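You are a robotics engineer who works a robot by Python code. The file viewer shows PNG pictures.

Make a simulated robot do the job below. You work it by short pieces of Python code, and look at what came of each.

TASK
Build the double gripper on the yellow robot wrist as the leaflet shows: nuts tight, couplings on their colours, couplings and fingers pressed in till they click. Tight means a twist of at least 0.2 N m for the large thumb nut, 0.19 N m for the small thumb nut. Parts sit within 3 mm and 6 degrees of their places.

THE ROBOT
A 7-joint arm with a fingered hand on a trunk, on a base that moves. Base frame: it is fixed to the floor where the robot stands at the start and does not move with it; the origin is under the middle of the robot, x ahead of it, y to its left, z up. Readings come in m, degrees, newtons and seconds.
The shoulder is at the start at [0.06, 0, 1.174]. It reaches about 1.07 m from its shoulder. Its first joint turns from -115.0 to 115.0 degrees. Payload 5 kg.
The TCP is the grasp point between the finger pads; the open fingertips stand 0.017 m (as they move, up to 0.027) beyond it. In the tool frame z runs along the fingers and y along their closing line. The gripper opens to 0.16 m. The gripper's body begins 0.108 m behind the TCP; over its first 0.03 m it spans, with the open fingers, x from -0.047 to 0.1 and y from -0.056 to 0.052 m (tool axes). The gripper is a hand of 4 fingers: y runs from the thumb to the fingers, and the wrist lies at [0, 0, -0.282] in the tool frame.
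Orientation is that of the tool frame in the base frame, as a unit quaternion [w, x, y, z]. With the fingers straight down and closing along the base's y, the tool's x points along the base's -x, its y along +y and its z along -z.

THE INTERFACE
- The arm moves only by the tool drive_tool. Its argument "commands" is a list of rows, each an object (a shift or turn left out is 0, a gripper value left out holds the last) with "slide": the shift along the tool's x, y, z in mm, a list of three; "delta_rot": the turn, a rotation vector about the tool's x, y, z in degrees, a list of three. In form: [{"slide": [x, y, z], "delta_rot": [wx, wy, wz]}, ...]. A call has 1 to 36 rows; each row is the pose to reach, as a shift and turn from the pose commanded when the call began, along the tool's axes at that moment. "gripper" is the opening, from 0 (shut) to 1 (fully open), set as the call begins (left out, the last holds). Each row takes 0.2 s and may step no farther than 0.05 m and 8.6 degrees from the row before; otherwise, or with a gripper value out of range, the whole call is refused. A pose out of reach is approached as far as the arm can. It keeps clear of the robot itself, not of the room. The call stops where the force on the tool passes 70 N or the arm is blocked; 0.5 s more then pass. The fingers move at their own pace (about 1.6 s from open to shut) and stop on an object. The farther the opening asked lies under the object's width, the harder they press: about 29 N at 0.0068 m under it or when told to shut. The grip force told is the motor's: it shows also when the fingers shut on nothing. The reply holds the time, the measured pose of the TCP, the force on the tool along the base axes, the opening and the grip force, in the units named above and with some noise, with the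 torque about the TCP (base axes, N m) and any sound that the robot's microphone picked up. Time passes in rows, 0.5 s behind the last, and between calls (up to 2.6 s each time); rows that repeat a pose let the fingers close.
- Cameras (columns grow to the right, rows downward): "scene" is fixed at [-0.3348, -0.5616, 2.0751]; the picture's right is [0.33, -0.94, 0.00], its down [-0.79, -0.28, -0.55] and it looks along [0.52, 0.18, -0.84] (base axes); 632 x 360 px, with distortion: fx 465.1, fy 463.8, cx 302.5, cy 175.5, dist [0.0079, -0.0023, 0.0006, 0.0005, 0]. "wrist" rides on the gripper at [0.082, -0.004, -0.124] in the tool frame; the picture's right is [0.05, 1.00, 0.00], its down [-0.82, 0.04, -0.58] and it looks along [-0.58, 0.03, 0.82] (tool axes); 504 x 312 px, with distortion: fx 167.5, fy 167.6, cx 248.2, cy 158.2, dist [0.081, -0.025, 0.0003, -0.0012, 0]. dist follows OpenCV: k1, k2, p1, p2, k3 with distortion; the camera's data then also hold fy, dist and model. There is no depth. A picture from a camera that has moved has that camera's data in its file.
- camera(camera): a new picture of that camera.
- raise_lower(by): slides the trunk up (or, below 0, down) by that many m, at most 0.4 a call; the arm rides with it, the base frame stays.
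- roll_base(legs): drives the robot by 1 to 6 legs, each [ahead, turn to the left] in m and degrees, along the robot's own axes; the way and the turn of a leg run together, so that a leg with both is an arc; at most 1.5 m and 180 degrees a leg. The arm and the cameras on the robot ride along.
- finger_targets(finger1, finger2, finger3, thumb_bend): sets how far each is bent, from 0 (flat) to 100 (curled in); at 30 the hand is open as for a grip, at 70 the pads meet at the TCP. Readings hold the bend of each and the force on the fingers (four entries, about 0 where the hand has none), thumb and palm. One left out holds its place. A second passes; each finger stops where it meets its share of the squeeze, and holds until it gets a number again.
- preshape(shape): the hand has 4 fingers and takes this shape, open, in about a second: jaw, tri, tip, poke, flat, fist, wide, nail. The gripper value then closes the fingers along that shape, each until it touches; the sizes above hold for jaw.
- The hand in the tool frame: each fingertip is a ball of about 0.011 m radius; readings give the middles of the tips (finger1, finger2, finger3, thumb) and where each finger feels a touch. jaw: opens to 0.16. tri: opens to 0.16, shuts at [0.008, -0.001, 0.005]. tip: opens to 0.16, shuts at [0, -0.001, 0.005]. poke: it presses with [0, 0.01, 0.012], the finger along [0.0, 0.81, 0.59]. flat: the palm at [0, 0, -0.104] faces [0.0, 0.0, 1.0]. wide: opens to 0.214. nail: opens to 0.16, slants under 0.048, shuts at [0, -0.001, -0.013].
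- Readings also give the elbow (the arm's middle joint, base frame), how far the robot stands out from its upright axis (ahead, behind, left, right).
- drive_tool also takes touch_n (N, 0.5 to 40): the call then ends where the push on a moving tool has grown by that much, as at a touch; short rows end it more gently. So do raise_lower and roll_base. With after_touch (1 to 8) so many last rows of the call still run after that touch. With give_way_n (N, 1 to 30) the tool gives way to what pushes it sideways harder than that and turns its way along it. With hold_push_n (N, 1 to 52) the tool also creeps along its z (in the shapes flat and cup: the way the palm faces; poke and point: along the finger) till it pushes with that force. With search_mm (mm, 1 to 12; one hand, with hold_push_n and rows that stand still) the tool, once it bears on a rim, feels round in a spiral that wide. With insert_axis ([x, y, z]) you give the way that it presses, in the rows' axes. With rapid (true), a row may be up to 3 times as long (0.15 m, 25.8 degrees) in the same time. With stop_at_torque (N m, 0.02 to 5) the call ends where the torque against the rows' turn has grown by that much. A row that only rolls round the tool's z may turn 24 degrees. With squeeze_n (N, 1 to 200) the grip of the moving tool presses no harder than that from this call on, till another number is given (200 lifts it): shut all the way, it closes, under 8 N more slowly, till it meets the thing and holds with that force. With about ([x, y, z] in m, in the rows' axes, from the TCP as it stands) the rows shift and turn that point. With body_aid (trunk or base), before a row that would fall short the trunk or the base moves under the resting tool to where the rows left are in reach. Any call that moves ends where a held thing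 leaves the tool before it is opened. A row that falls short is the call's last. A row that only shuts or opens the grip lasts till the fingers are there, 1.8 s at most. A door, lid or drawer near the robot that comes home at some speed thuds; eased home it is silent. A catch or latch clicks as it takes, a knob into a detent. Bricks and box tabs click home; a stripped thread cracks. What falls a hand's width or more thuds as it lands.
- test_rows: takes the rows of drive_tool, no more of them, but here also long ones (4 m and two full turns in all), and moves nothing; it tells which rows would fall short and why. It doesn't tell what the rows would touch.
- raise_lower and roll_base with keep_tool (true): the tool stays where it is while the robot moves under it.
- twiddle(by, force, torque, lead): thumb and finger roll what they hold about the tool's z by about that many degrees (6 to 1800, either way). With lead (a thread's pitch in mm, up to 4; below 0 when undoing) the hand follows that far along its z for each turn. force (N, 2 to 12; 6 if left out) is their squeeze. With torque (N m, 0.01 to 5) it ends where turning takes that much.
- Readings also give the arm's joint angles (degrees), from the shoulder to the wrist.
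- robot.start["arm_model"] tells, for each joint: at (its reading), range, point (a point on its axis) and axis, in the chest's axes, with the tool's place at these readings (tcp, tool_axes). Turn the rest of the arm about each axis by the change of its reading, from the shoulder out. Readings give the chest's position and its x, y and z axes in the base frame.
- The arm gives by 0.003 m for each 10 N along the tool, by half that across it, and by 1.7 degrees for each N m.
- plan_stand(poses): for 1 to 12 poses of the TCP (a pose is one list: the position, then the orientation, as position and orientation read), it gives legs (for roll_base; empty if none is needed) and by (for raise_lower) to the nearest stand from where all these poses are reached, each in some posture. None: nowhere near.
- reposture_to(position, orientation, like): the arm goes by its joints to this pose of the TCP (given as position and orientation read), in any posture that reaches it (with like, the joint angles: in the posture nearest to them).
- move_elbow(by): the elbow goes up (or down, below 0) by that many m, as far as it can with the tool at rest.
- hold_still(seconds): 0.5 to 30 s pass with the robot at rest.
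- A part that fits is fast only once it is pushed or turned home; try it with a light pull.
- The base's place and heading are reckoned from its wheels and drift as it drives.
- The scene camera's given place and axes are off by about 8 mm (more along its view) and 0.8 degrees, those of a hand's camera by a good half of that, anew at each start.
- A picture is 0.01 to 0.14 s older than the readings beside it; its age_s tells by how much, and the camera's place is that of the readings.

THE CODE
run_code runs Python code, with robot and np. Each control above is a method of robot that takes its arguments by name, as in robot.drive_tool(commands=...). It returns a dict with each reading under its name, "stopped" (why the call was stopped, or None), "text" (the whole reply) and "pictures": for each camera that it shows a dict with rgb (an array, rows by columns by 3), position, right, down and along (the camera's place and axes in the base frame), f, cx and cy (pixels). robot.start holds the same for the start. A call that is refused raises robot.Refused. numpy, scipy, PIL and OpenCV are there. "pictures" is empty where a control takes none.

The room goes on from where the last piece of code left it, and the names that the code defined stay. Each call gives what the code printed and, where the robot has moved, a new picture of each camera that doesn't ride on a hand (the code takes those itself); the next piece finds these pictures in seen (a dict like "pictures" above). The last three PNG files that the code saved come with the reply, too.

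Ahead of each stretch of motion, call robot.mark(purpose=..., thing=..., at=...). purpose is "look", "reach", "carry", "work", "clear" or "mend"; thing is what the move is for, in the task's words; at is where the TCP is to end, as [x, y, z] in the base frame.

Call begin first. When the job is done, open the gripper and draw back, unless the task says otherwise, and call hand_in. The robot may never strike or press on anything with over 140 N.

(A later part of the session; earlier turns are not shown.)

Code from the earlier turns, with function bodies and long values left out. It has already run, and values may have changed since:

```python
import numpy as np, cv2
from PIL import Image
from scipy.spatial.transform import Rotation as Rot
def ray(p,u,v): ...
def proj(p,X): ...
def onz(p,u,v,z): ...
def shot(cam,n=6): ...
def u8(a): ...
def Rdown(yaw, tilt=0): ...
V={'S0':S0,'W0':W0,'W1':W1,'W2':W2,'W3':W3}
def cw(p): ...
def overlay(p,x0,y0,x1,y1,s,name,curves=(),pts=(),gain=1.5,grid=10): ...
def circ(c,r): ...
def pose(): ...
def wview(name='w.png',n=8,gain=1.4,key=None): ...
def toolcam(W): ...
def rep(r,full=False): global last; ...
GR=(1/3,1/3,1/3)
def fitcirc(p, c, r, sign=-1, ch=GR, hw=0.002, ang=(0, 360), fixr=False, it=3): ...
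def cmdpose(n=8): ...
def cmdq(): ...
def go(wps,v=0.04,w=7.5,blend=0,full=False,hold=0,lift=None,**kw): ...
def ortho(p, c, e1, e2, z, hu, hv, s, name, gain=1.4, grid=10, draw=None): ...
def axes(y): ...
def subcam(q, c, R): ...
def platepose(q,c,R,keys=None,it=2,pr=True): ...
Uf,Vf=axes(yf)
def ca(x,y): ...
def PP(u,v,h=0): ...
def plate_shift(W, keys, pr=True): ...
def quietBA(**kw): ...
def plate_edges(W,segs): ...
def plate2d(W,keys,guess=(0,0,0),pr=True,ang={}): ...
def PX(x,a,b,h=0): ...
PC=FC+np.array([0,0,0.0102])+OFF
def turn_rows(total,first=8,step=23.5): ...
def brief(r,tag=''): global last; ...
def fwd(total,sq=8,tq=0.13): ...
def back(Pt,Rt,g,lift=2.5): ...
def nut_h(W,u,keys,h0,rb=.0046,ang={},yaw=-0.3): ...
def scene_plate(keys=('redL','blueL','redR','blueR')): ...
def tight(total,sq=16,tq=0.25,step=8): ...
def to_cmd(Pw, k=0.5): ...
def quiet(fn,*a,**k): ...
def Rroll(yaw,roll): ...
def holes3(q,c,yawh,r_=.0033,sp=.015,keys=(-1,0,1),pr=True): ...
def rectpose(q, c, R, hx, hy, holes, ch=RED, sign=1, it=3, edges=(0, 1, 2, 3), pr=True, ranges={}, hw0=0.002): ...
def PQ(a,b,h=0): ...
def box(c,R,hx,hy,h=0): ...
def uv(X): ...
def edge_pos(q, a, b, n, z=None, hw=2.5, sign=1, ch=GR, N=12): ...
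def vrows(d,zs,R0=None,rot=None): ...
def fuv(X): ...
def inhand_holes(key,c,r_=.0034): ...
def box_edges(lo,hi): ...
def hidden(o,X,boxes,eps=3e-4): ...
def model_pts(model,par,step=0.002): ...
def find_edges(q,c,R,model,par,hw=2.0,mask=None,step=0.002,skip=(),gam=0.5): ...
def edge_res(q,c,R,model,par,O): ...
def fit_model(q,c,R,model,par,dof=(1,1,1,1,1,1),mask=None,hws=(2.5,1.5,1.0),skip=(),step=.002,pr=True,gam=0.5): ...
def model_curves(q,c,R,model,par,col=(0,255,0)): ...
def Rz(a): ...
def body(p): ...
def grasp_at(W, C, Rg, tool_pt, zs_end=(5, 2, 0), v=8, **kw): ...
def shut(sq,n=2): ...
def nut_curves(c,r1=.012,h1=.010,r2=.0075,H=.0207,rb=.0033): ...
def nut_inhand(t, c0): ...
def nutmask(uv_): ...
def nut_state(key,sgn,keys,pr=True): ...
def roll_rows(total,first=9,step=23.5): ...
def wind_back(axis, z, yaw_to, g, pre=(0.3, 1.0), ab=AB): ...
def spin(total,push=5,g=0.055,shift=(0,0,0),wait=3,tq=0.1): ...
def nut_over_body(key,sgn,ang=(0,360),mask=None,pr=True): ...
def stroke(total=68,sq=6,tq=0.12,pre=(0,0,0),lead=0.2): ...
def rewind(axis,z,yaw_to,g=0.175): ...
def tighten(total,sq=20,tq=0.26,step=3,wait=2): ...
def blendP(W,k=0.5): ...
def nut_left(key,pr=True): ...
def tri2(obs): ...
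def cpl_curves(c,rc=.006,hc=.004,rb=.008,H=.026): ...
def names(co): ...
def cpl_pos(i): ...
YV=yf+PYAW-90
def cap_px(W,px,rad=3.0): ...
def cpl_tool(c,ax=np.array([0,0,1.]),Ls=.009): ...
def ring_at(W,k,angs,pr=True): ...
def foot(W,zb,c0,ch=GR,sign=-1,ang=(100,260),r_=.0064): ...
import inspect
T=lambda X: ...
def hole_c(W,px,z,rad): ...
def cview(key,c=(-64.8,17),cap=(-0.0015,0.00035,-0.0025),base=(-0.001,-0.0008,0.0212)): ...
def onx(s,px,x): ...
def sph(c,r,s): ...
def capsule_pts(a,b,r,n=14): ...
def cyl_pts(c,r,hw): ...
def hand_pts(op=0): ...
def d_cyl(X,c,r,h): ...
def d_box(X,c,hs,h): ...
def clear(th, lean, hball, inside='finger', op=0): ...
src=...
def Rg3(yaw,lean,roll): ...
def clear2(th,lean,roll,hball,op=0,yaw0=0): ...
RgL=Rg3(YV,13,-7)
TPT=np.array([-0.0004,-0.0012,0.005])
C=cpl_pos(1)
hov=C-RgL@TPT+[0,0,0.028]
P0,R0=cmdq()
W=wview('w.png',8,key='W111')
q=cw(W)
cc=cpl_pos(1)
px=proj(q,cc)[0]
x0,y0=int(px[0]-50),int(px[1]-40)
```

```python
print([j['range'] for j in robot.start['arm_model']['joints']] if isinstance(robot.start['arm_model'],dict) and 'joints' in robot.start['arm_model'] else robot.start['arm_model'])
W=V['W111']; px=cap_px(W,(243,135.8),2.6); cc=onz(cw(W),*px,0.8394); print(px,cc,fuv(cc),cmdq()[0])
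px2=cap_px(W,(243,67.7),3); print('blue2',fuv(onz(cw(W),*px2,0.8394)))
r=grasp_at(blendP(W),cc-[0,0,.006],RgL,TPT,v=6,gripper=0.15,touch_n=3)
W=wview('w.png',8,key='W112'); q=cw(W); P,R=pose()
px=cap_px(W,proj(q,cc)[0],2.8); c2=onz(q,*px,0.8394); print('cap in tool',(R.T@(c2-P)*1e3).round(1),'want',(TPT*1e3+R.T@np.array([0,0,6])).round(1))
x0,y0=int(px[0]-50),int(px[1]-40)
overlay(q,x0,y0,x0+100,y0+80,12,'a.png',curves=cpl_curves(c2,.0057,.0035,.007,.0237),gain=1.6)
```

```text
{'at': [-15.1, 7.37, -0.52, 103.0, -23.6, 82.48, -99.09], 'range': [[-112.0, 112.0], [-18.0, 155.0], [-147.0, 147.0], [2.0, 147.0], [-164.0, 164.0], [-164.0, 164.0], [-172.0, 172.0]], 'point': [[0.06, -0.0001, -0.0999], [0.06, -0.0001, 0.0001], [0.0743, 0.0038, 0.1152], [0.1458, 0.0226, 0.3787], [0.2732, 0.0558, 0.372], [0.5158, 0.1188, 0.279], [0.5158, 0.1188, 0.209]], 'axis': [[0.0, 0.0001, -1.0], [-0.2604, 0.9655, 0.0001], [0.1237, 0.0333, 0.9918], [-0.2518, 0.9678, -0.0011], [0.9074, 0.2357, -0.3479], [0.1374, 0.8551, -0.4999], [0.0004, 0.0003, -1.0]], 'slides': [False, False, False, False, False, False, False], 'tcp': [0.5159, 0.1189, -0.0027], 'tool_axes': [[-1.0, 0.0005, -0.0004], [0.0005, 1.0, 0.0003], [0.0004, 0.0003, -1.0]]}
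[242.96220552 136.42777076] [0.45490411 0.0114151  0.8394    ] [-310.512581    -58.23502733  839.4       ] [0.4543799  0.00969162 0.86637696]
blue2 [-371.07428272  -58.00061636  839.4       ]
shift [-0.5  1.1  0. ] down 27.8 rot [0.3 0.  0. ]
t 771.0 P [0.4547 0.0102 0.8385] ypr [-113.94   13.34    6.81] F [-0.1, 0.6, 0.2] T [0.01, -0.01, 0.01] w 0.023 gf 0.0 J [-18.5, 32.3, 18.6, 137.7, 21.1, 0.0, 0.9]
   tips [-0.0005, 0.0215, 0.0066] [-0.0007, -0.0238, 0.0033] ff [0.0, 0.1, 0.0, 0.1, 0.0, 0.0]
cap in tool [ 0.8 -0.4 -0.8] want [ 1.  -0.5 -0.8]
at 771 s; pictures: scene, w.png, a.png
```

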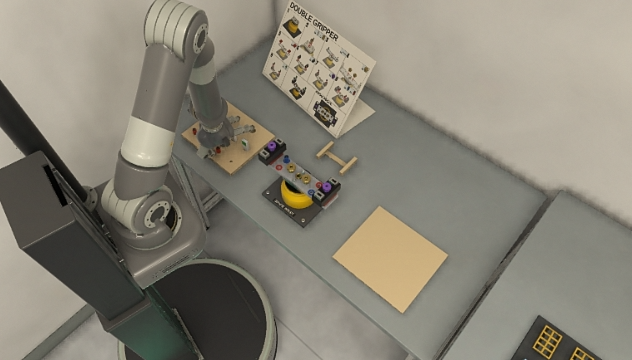

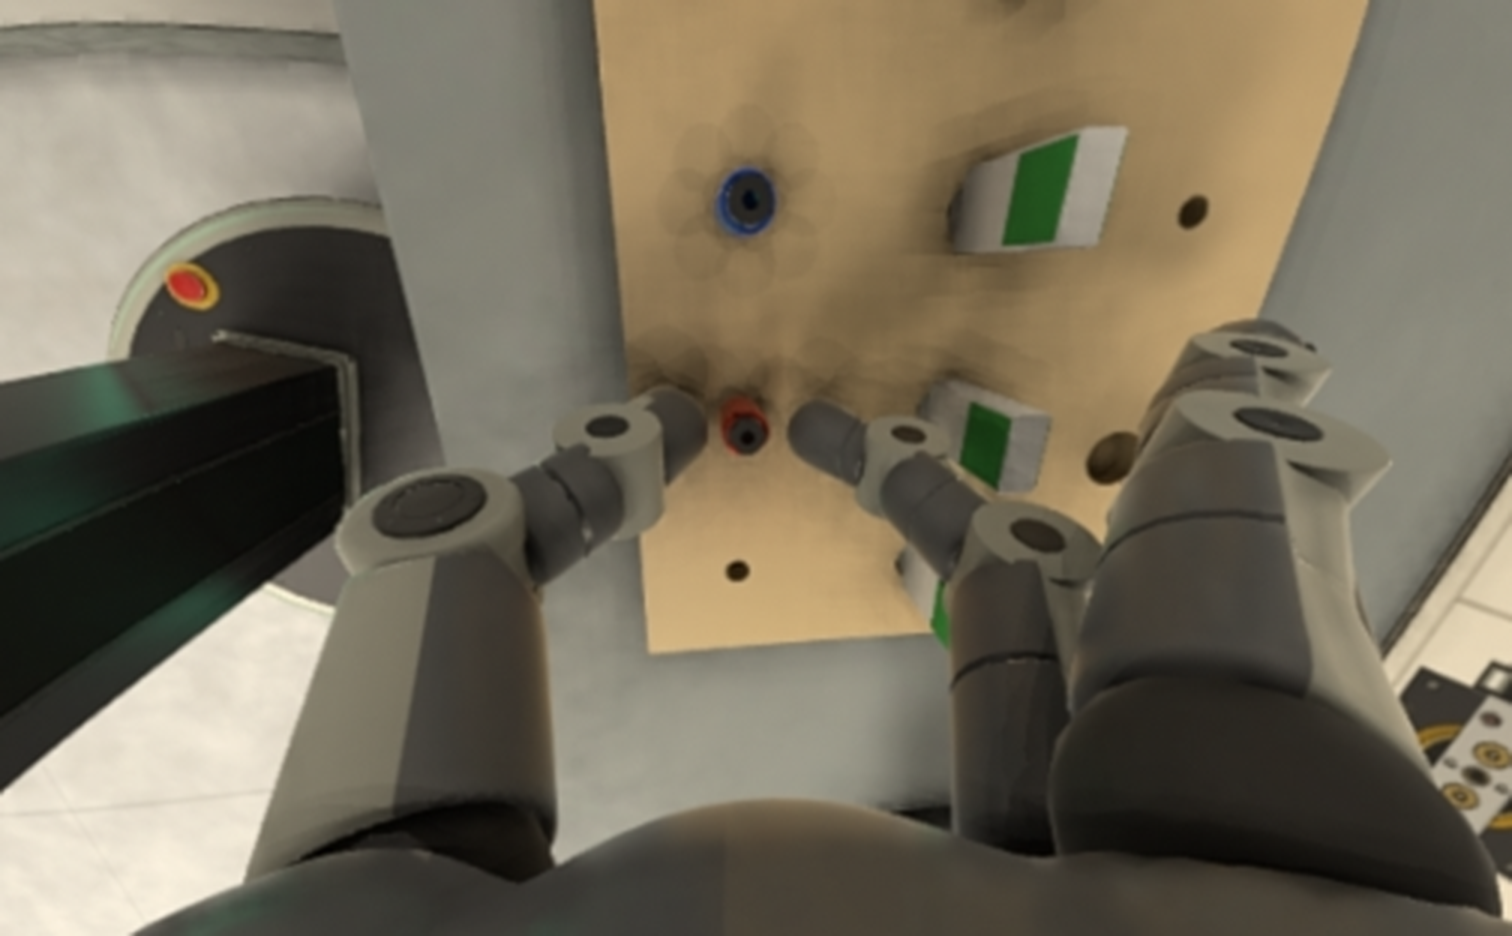

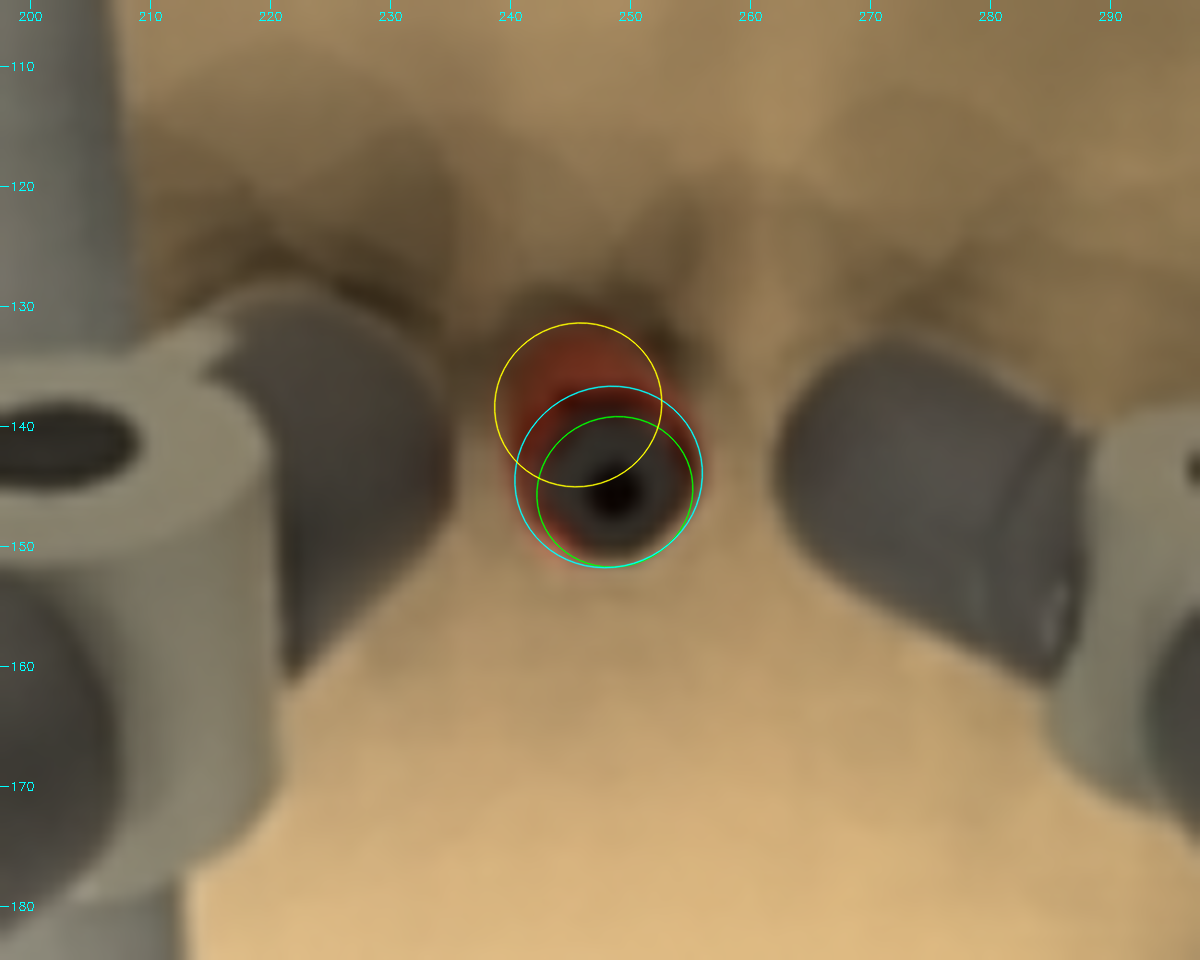

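```python
r=shut(10)
def held(key,Rn,name='a.png',capz=None):
    # cap and base of the held coupling, in the tool frame; Rn: hand posture in which it should be upright
    W=wview('w.png',8,key=key); s=toolcam(W); dn=Rn.T@np.array([0,0,-1.])
    c0=TPT-dn*.006 if capz is None else capz
    px=cap_px(W,proj(s,c0)[0],2.8); o,d=ray(s,*px); c=o+d*((c0-o)@dn)/(d@dn)
    sc=subcam(s,c+dn*.0237,Rn.T); b=np.zeros(3)
    a0=np.degrees(np.arctan2(sc['position'][1],sc['position'][0]))
    ch=np.array([-1.,1,1])/1.0
    out=[]
    for chn,sg in ((GR,-1),):
        b=np.zeros(3)
        for hw in(.002,.001): b,_,e=fitcirc(sc,b,.0064,sg,chn,hw=hw,ang=(a0-75,a0+75),fixr=True)
        out.append((b,e))
    base=c+dn*.0237+Rn.T@b
    print('cap',(c*1e3).round(1),'base',(base*1e3).round(1),'base off (world mm)',(b*1e3).round(2),round(e,2),'px',px.round(2))
    cv=lambda cc,r:cc+circ(np.zeros(3),r)@Rn
    x0,y0=int(px[0]-45),int(px[1]-40)
    overlay(s,x0,y0,x0+90,y0+65,14,name,curves=[(cv(c,.0057),(0,255,0)),(cv(base,.0064),(255,255,0)),(cv(base+dn*.008,.0032),(255,0,255))],gain=1.8)
    return W,c,base
W,capT,baseT=held('W113',pose()[1])
```

```text
t 772.5 P [0.4548 0.0103 0.8383] ypr [-113.95   13.34    6.8 ] F [-0.7, 0.0, -0.3] T [0.0, 0.0, -0.03] w 0.0102 gf 9.9 J [-18.5, 32.3, 18.6, 137.7, 21.1, 0.0, 0.9]
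   tips [-0.0002, 0.0147, 0.0062] [0.0001, -0.0179, 0.004] ff [0.1, 9.1, 0.1, 0.0, 9.1, 0.0]
    mean force: [-0.03, 0.3, -0.04]
    touch: [-, [0.0, 0.0071, 0.0055], -, [-0.0011, -0.0064, 0.0052]]
cap [ 0.2 -0.2 -1. ] base [-0.6 -2.1 23.2] base off (world mm) [2.87 4.07 0.  ] 0.42 px [248.95 146.37]
at 772 s; pictures: scene, w.png, a.png
```

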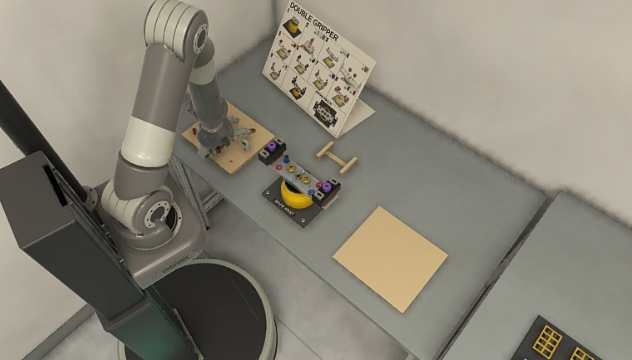

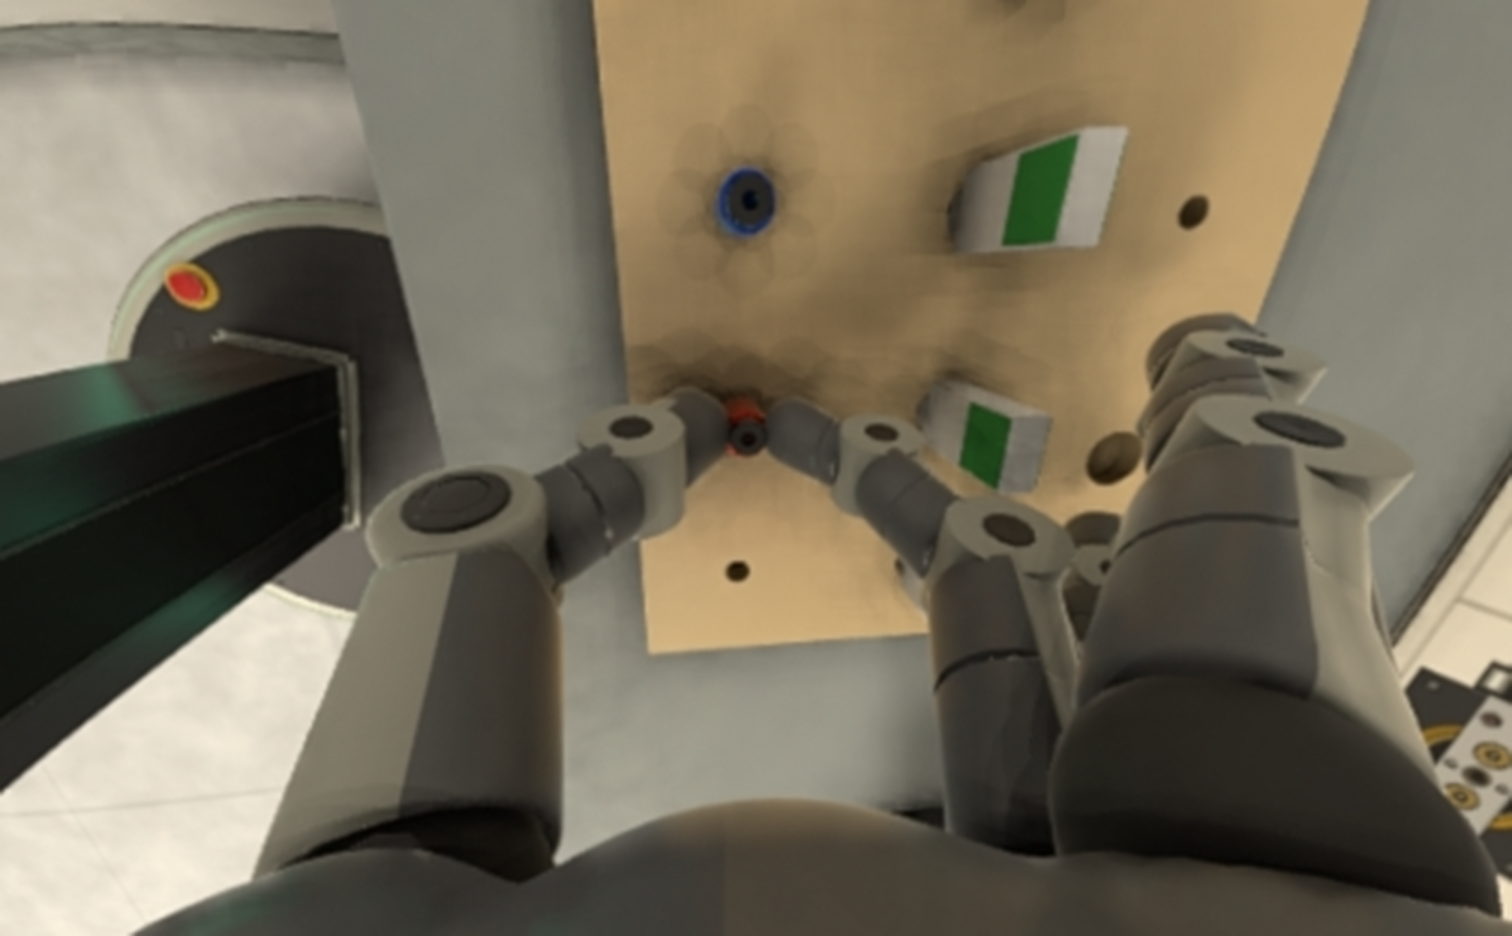

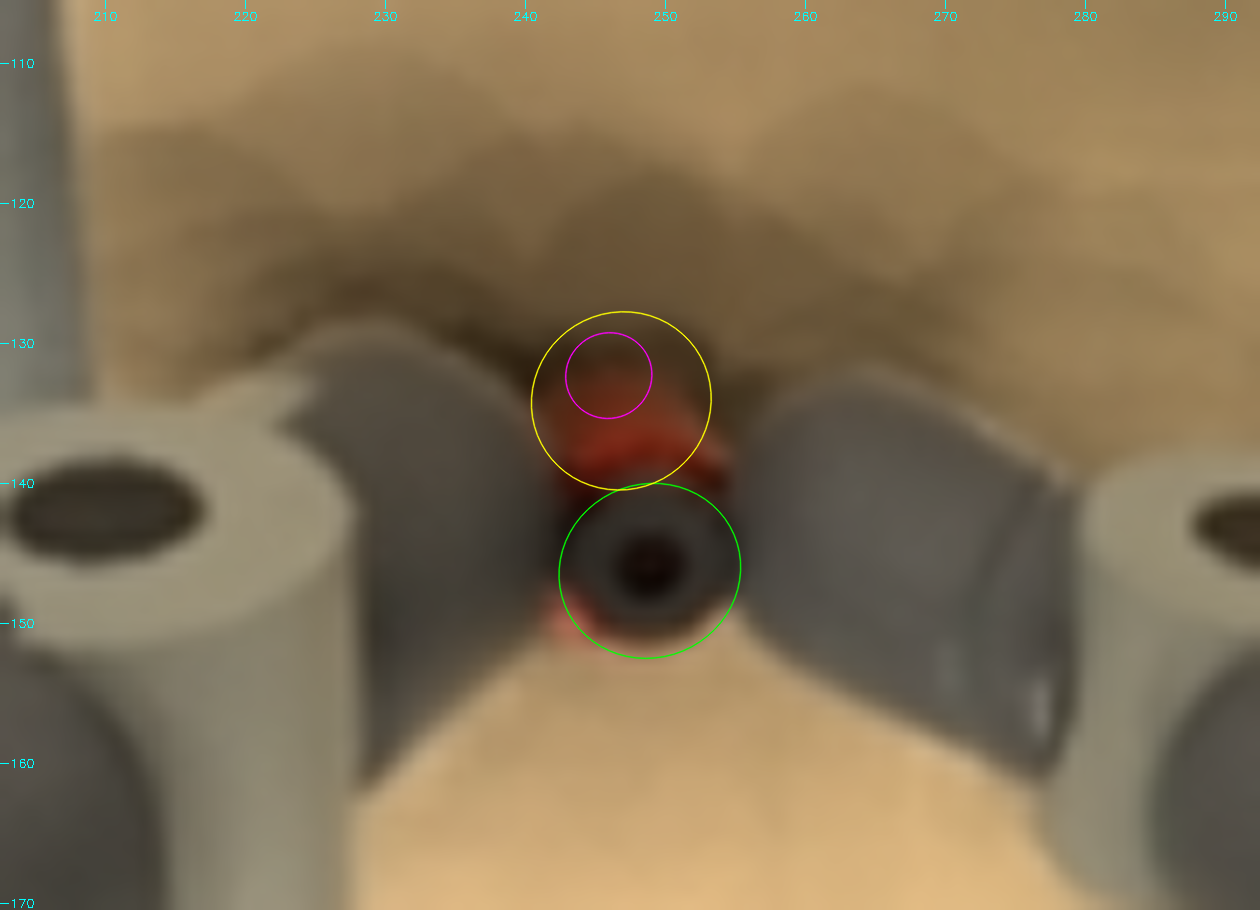

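```python
RtL=Rg3(YV-22,13,-7); dnT=RgL.T@np.array([0,0,-1.]); baseT=np.array([0.0007,-0.0004,-0.0009])+dnT*.0237; print(baseT)
H=PP(-65.3,-16.9); seat=H-RtL@baseT; hov=seat+[0,0,.022]
robot.mark(purpose='carry',thing='red coupling',at=seat.round(4).tolist())
P0,R0=cmdq()
r=go([(P0+[0,0,0.10],RgL),(PP(-170,-35,112),Rg3(YV-12,13,-7)),(seat+[0,0,.088],RtL),(hov,RtL)],v=0.033,blend=1.0,lift=[2,6,12,22,40])
W,capT,bT=held('W114',RgL)
q=cw(W); c,ci=ring_at(W,'redL',[(0,360)])
ortho(q,PP(-65,0),Uf,Vf,PC[2],30,40,13,'b.png',gain=1.5)
```

```text
[-0.00463134 -0.00321428  0.02202044]
t 776.9 P [ 0.3953 -0.2297  0.9549] ypr [-135.89   12.83    7.01] F [0.4, 0.8, -0.3] T [0.0, 0.04, -0.01] w 0.0102 gf 9.6 J [1.6, 11.8, 0.3, 137.8, 21.9, 28.1, -23.8]
   tips [-0.0002, 0.0147, 0.0062] [0.0001, -0.017, 0.0045] ff [0.0, 8.8, 0.0, 0.0, 9.0, 0.0]
    touch: [-, [0.0, 0.0067, 0.0056], -, [-0.001, -0.0068, 0.0048]]
    err to target (mm) [-0.2  0.5 -0.3]
cap [ 0.4 -0.2 -0.9] base [-4.9 -2.9 22. ] base off (world mm) [ 0.05 -0.08  0.  ] 0.34 px [249.02 146.05]
redL outer [-65.53 -16.19] 0.46 inner [-65.86 -16.43] 5.51 0.32
at 777 s; pictures: scene, w.png, a.png, b.png
```

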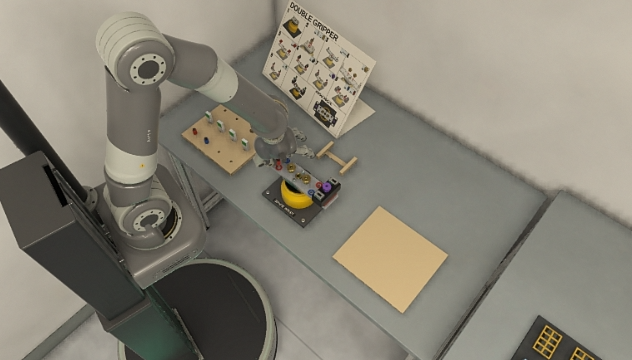

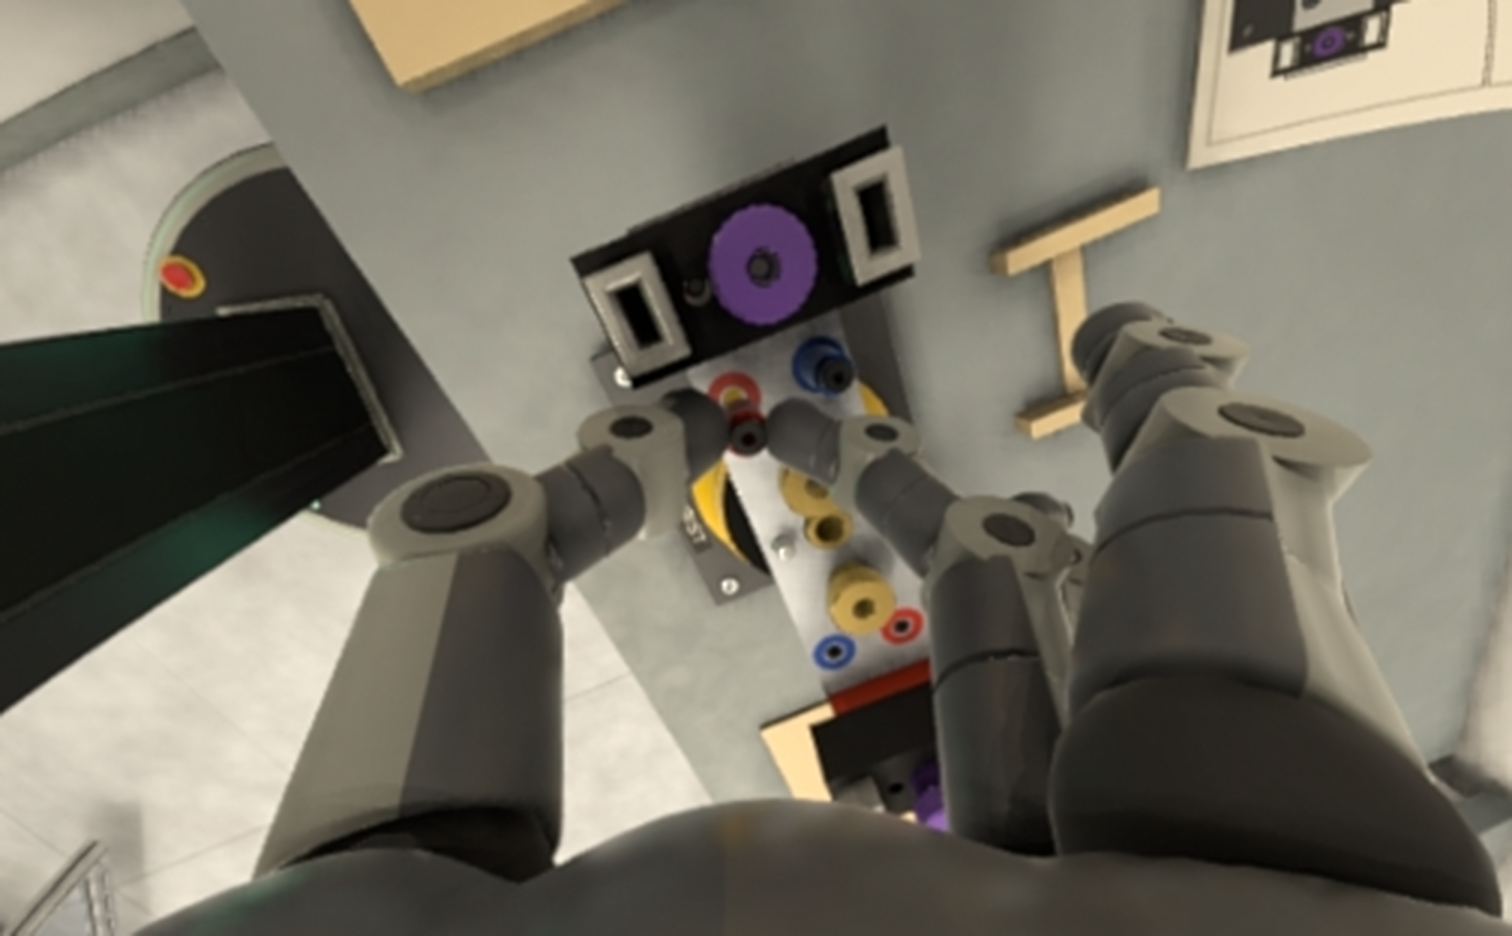

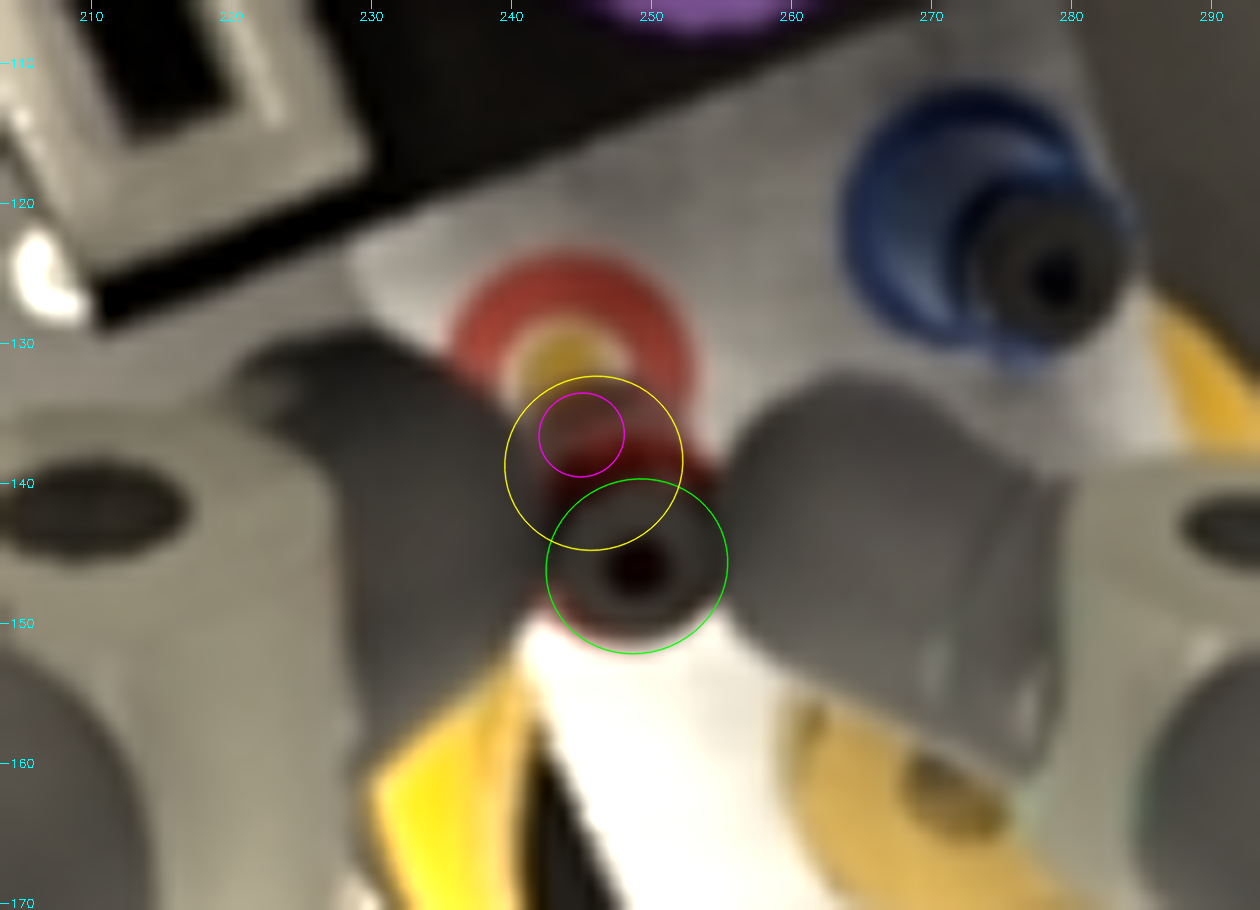

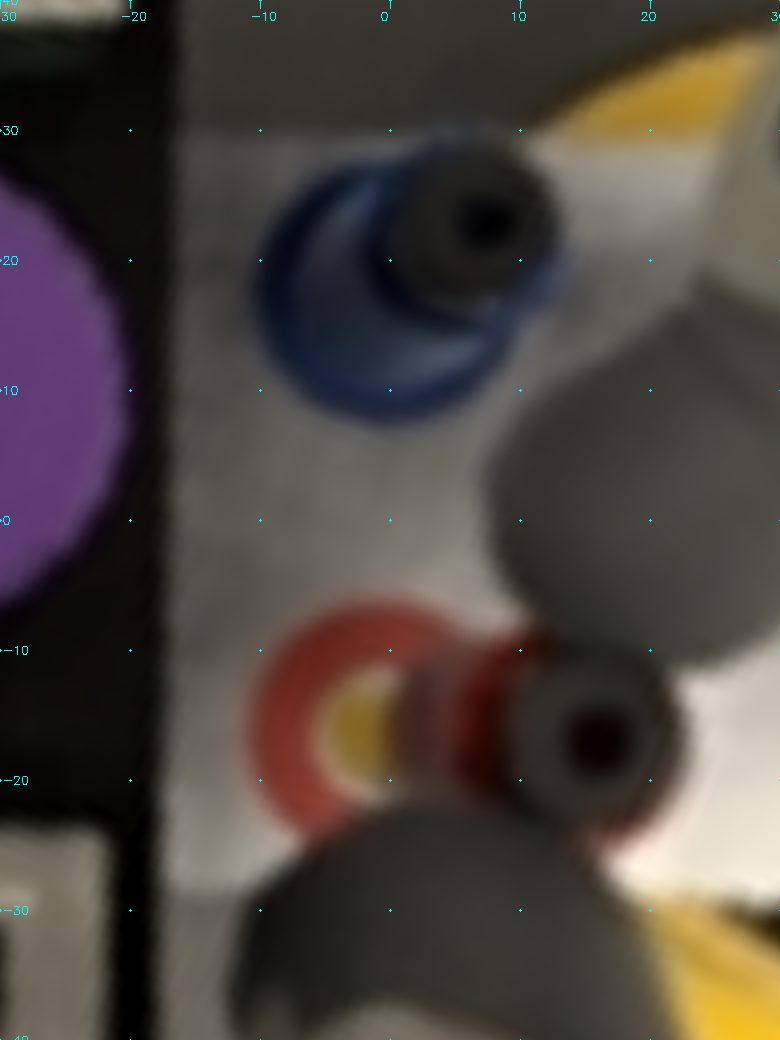

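```python
W=V['W114']; c,ci=ring_at(W,'redL',[(65,235)])
P,R=pose(); tipT=bT+dnT*.008; tip=P+R@tipT; print('tip',uv(tip).round(2),'axis',(R@dnT).round(3))
d=c-tip; d[2]=0; d+= (P-cmdq()[0])*[1,1,0]*0.4; print('trim',(d*1e3).round(2))
rows=vrows(d*.7,[3])+vrows(d,[6.5,9.5,12,13.5,15,16.5,18,19.3,20.6,21.9,23])
r=rep(robot.drive_tool(commands=rows,touch_n=4))
W,c_,b_=held('W115',RgL); P,R=pose(); print('base',uv(P+R@bT).round(1))
```

```text
redL outer [-66.07 -14.88] 0.58 inner [-65.84 -16.4 ] 5.48 0.32
tip [-65.21 -17.18  13.68] axis [-0.002 -0.002 -1.   ]
trim [2.48 0.14 0.  ]
t 779.1 P [ 0.3981 -0.2305  0.9391] ypr [-135.95   12.91    7.02] F [-0.7, -0.6, 1.3] T [0.02, 0.01, 0.0] w 0.007 gf 6.1 J [0.1, 14.3, -0.9, 137.7, 26.1, 25.6, -26.7]
   tips [0.0003, 0.012, 0.006] [-0.0002, -0.0148, 0.0038] ff [0.0, 3.8, 0.1, 0.1, 3.9, 0.1]
    touch: [-, [-0.001, 0.0066, 0.0045], -, [-0.0013, -0.0064, 0.0035]]
    stopped in row 9: the force on the tool changed by as much as was asked; the commanded pose now lies on the row's line, as far along as the tool got
cap [-1.1 -0.3 -1.3] base [-9.2 -3.5 21. ] base off (world mm) [-1.53 -2.37  0.  ] 0.51 px [248.75 147.83]
base [-65.6 -14.3   5.8]
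at 779 s; pictures: scene, w.png, a.png
```

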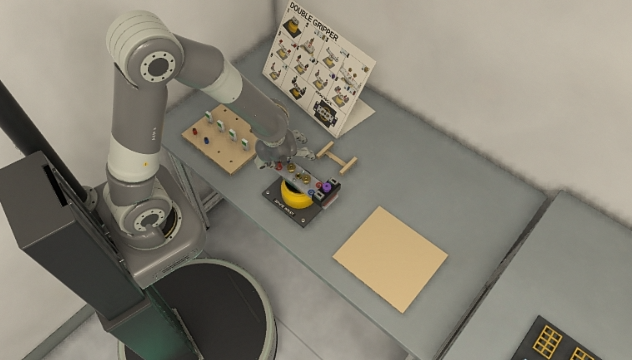

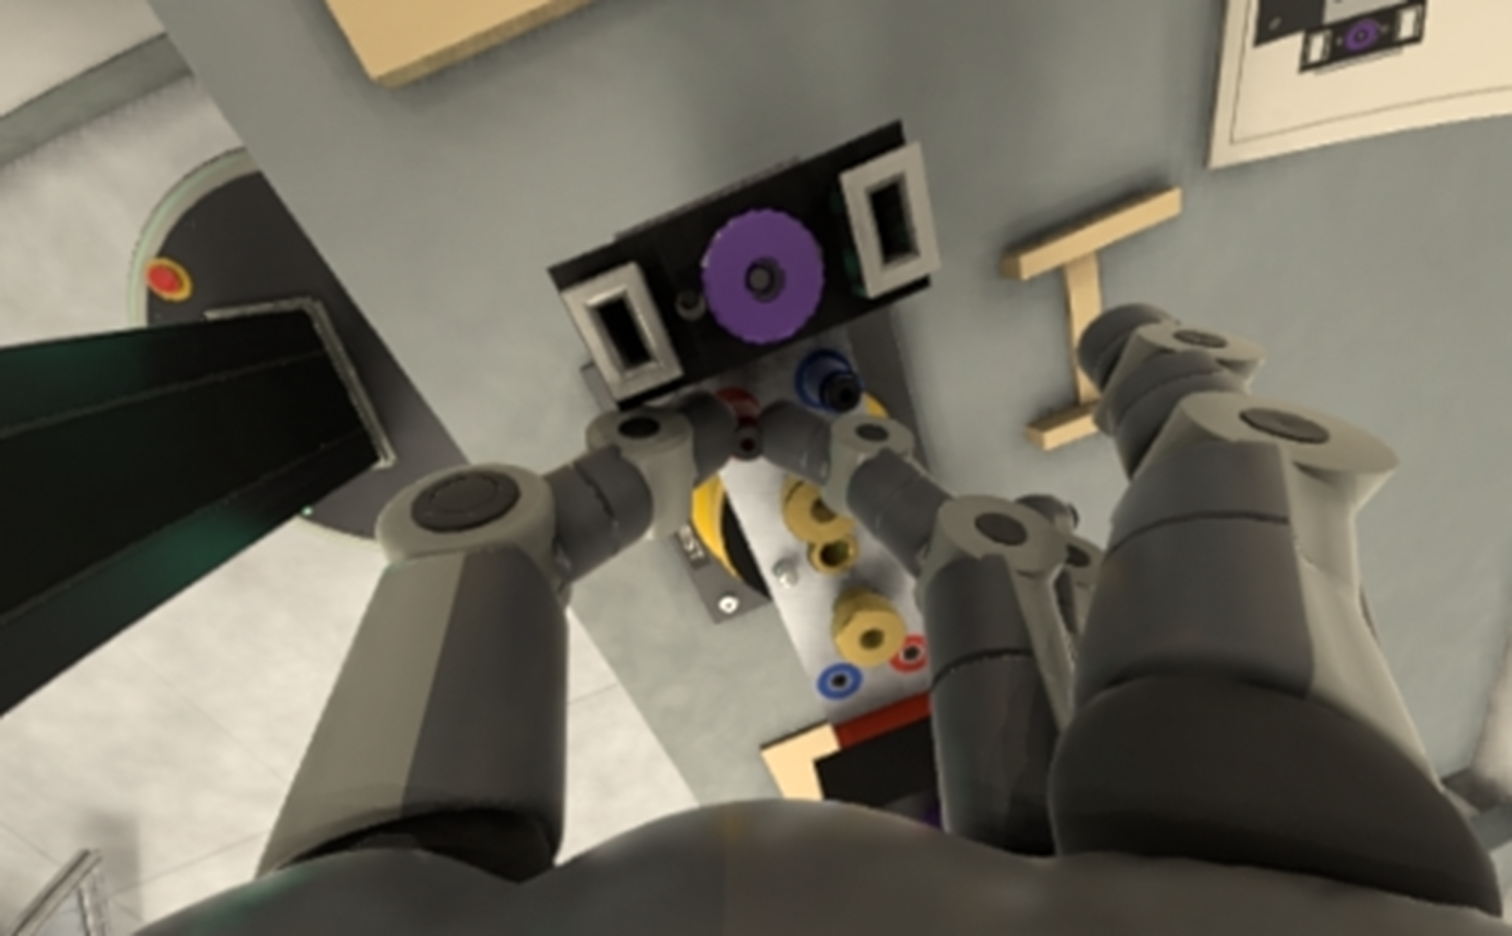

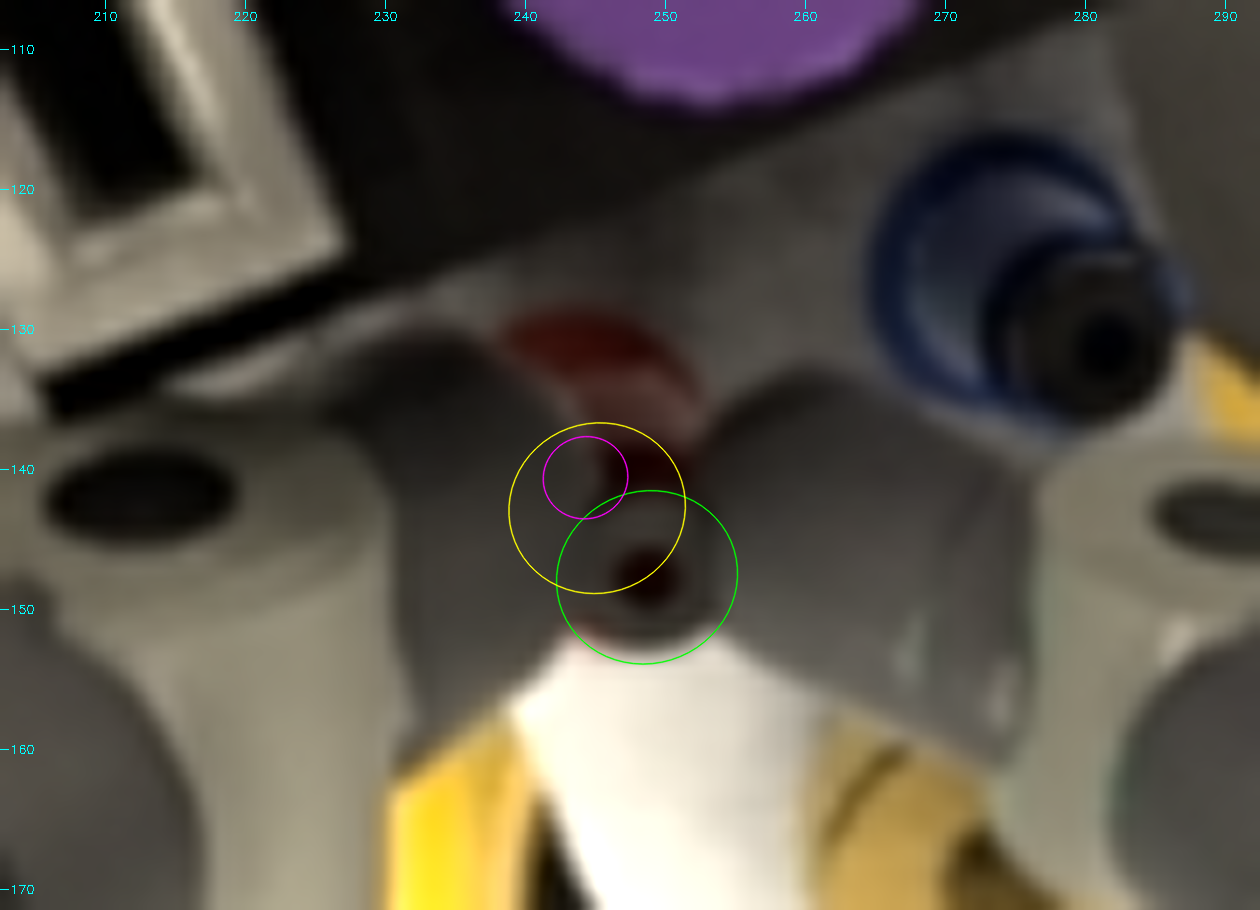

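```python
W=wview(None,24,key='W115b')
def gam(p,x0,y0,x1,y1,s,g=0.55,k=1.3):
    im=cv2.resize(np.array(p['rgb'],np.float32)[y0:y1,x0:x1],None,fx=s,fy=s,interpolation=cv2.INTER_CUBIC); return u8(255*k*np.clip(im/255,0,1)**g)
Image.fromarray(np.hstack([gam(V[k],222,118,272,163,18) for k in ['W114','W115b']])).save('a.png')
q=cw(W); ortho(q,PP(-65,0),Uf,Vf,PC[2],30,40,13,'b.png',gain=2.2,draw=[(circ(PP(-65.8,-16.3),.0101),(0,255,0)),(circ(PP(-65.3,17.6),.0101),(0,255,0))])
S=shot('scene',16); px=proj(S,PP(-65,-17,15))[0]; print(px)
Image.fromarray(gam(S,int(px[0])-30,int(px[1])-25,int(px[0])+30,int(px[1])+20,20,0.8,1.3)).save('c.png')
print(cmdq()[0],pose()[0]); print(last['text'])
```

```text
[278.38381441 161.52513245]
[ 0.39744488 -0.23008498  0.94013257] [ 0.39810595 -0.2305497   0.93907818]
time: 779.1
position: [0.3963, -0.231, 0.9392]
orientation: [0.015, 0.922, 0.366, 0.126]
ft_force: [-0.7, -0.6, 1.3]
ft_torque: [0.02, 0.01, 0.0]
grip_width: 0.007
grip_force: 6.1
shape: tip
bend: [26.0, 70.0, 26.0, 68.0]
finger forces: [0.0, 3.8, 0.1, 0.1, 3.9, 0.1]
fingertips: [[0.03, 0.0964, 0.0044], [0.0003, 0.012, 0.006], [-0.0301, 0.0961, 0.0038], [-0.0002, -0.0148, 0.0038]]
touch: [-, [-0.001, 0.0066, 0.0045], -, [-0.0013, -0.0064, 0.0035]]
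joint angles: [0.1, 14.3, -0.9, 137.7, 26.1, 25.6, -26.7]
elbow: [0.1539, -0.1173, 1.5451]
joints allow a turn about the tool's z of: [290.0, -220.0]
trunk travel left (down, up): [-0.785, 0.205]
robot x, y, heading: [-0.0026, -0.001, -36.1]
stands out: [0.572, 0.302, 0.345, 0.345]
chest position: [-0.0002, 0.0006, 1.1758]
chest axes: [[0.807, -0.5906, 0.0], [0.5906, 0.807, 0.0], [0.0, 0.0, 1.0]]
stopped in row 9: the force on the tool changed by as much as was asked; the commanded pose now lies on the row's line, as far along as the tool got
at 779 s; pictures: scene, a.png, b.png, c.png
```

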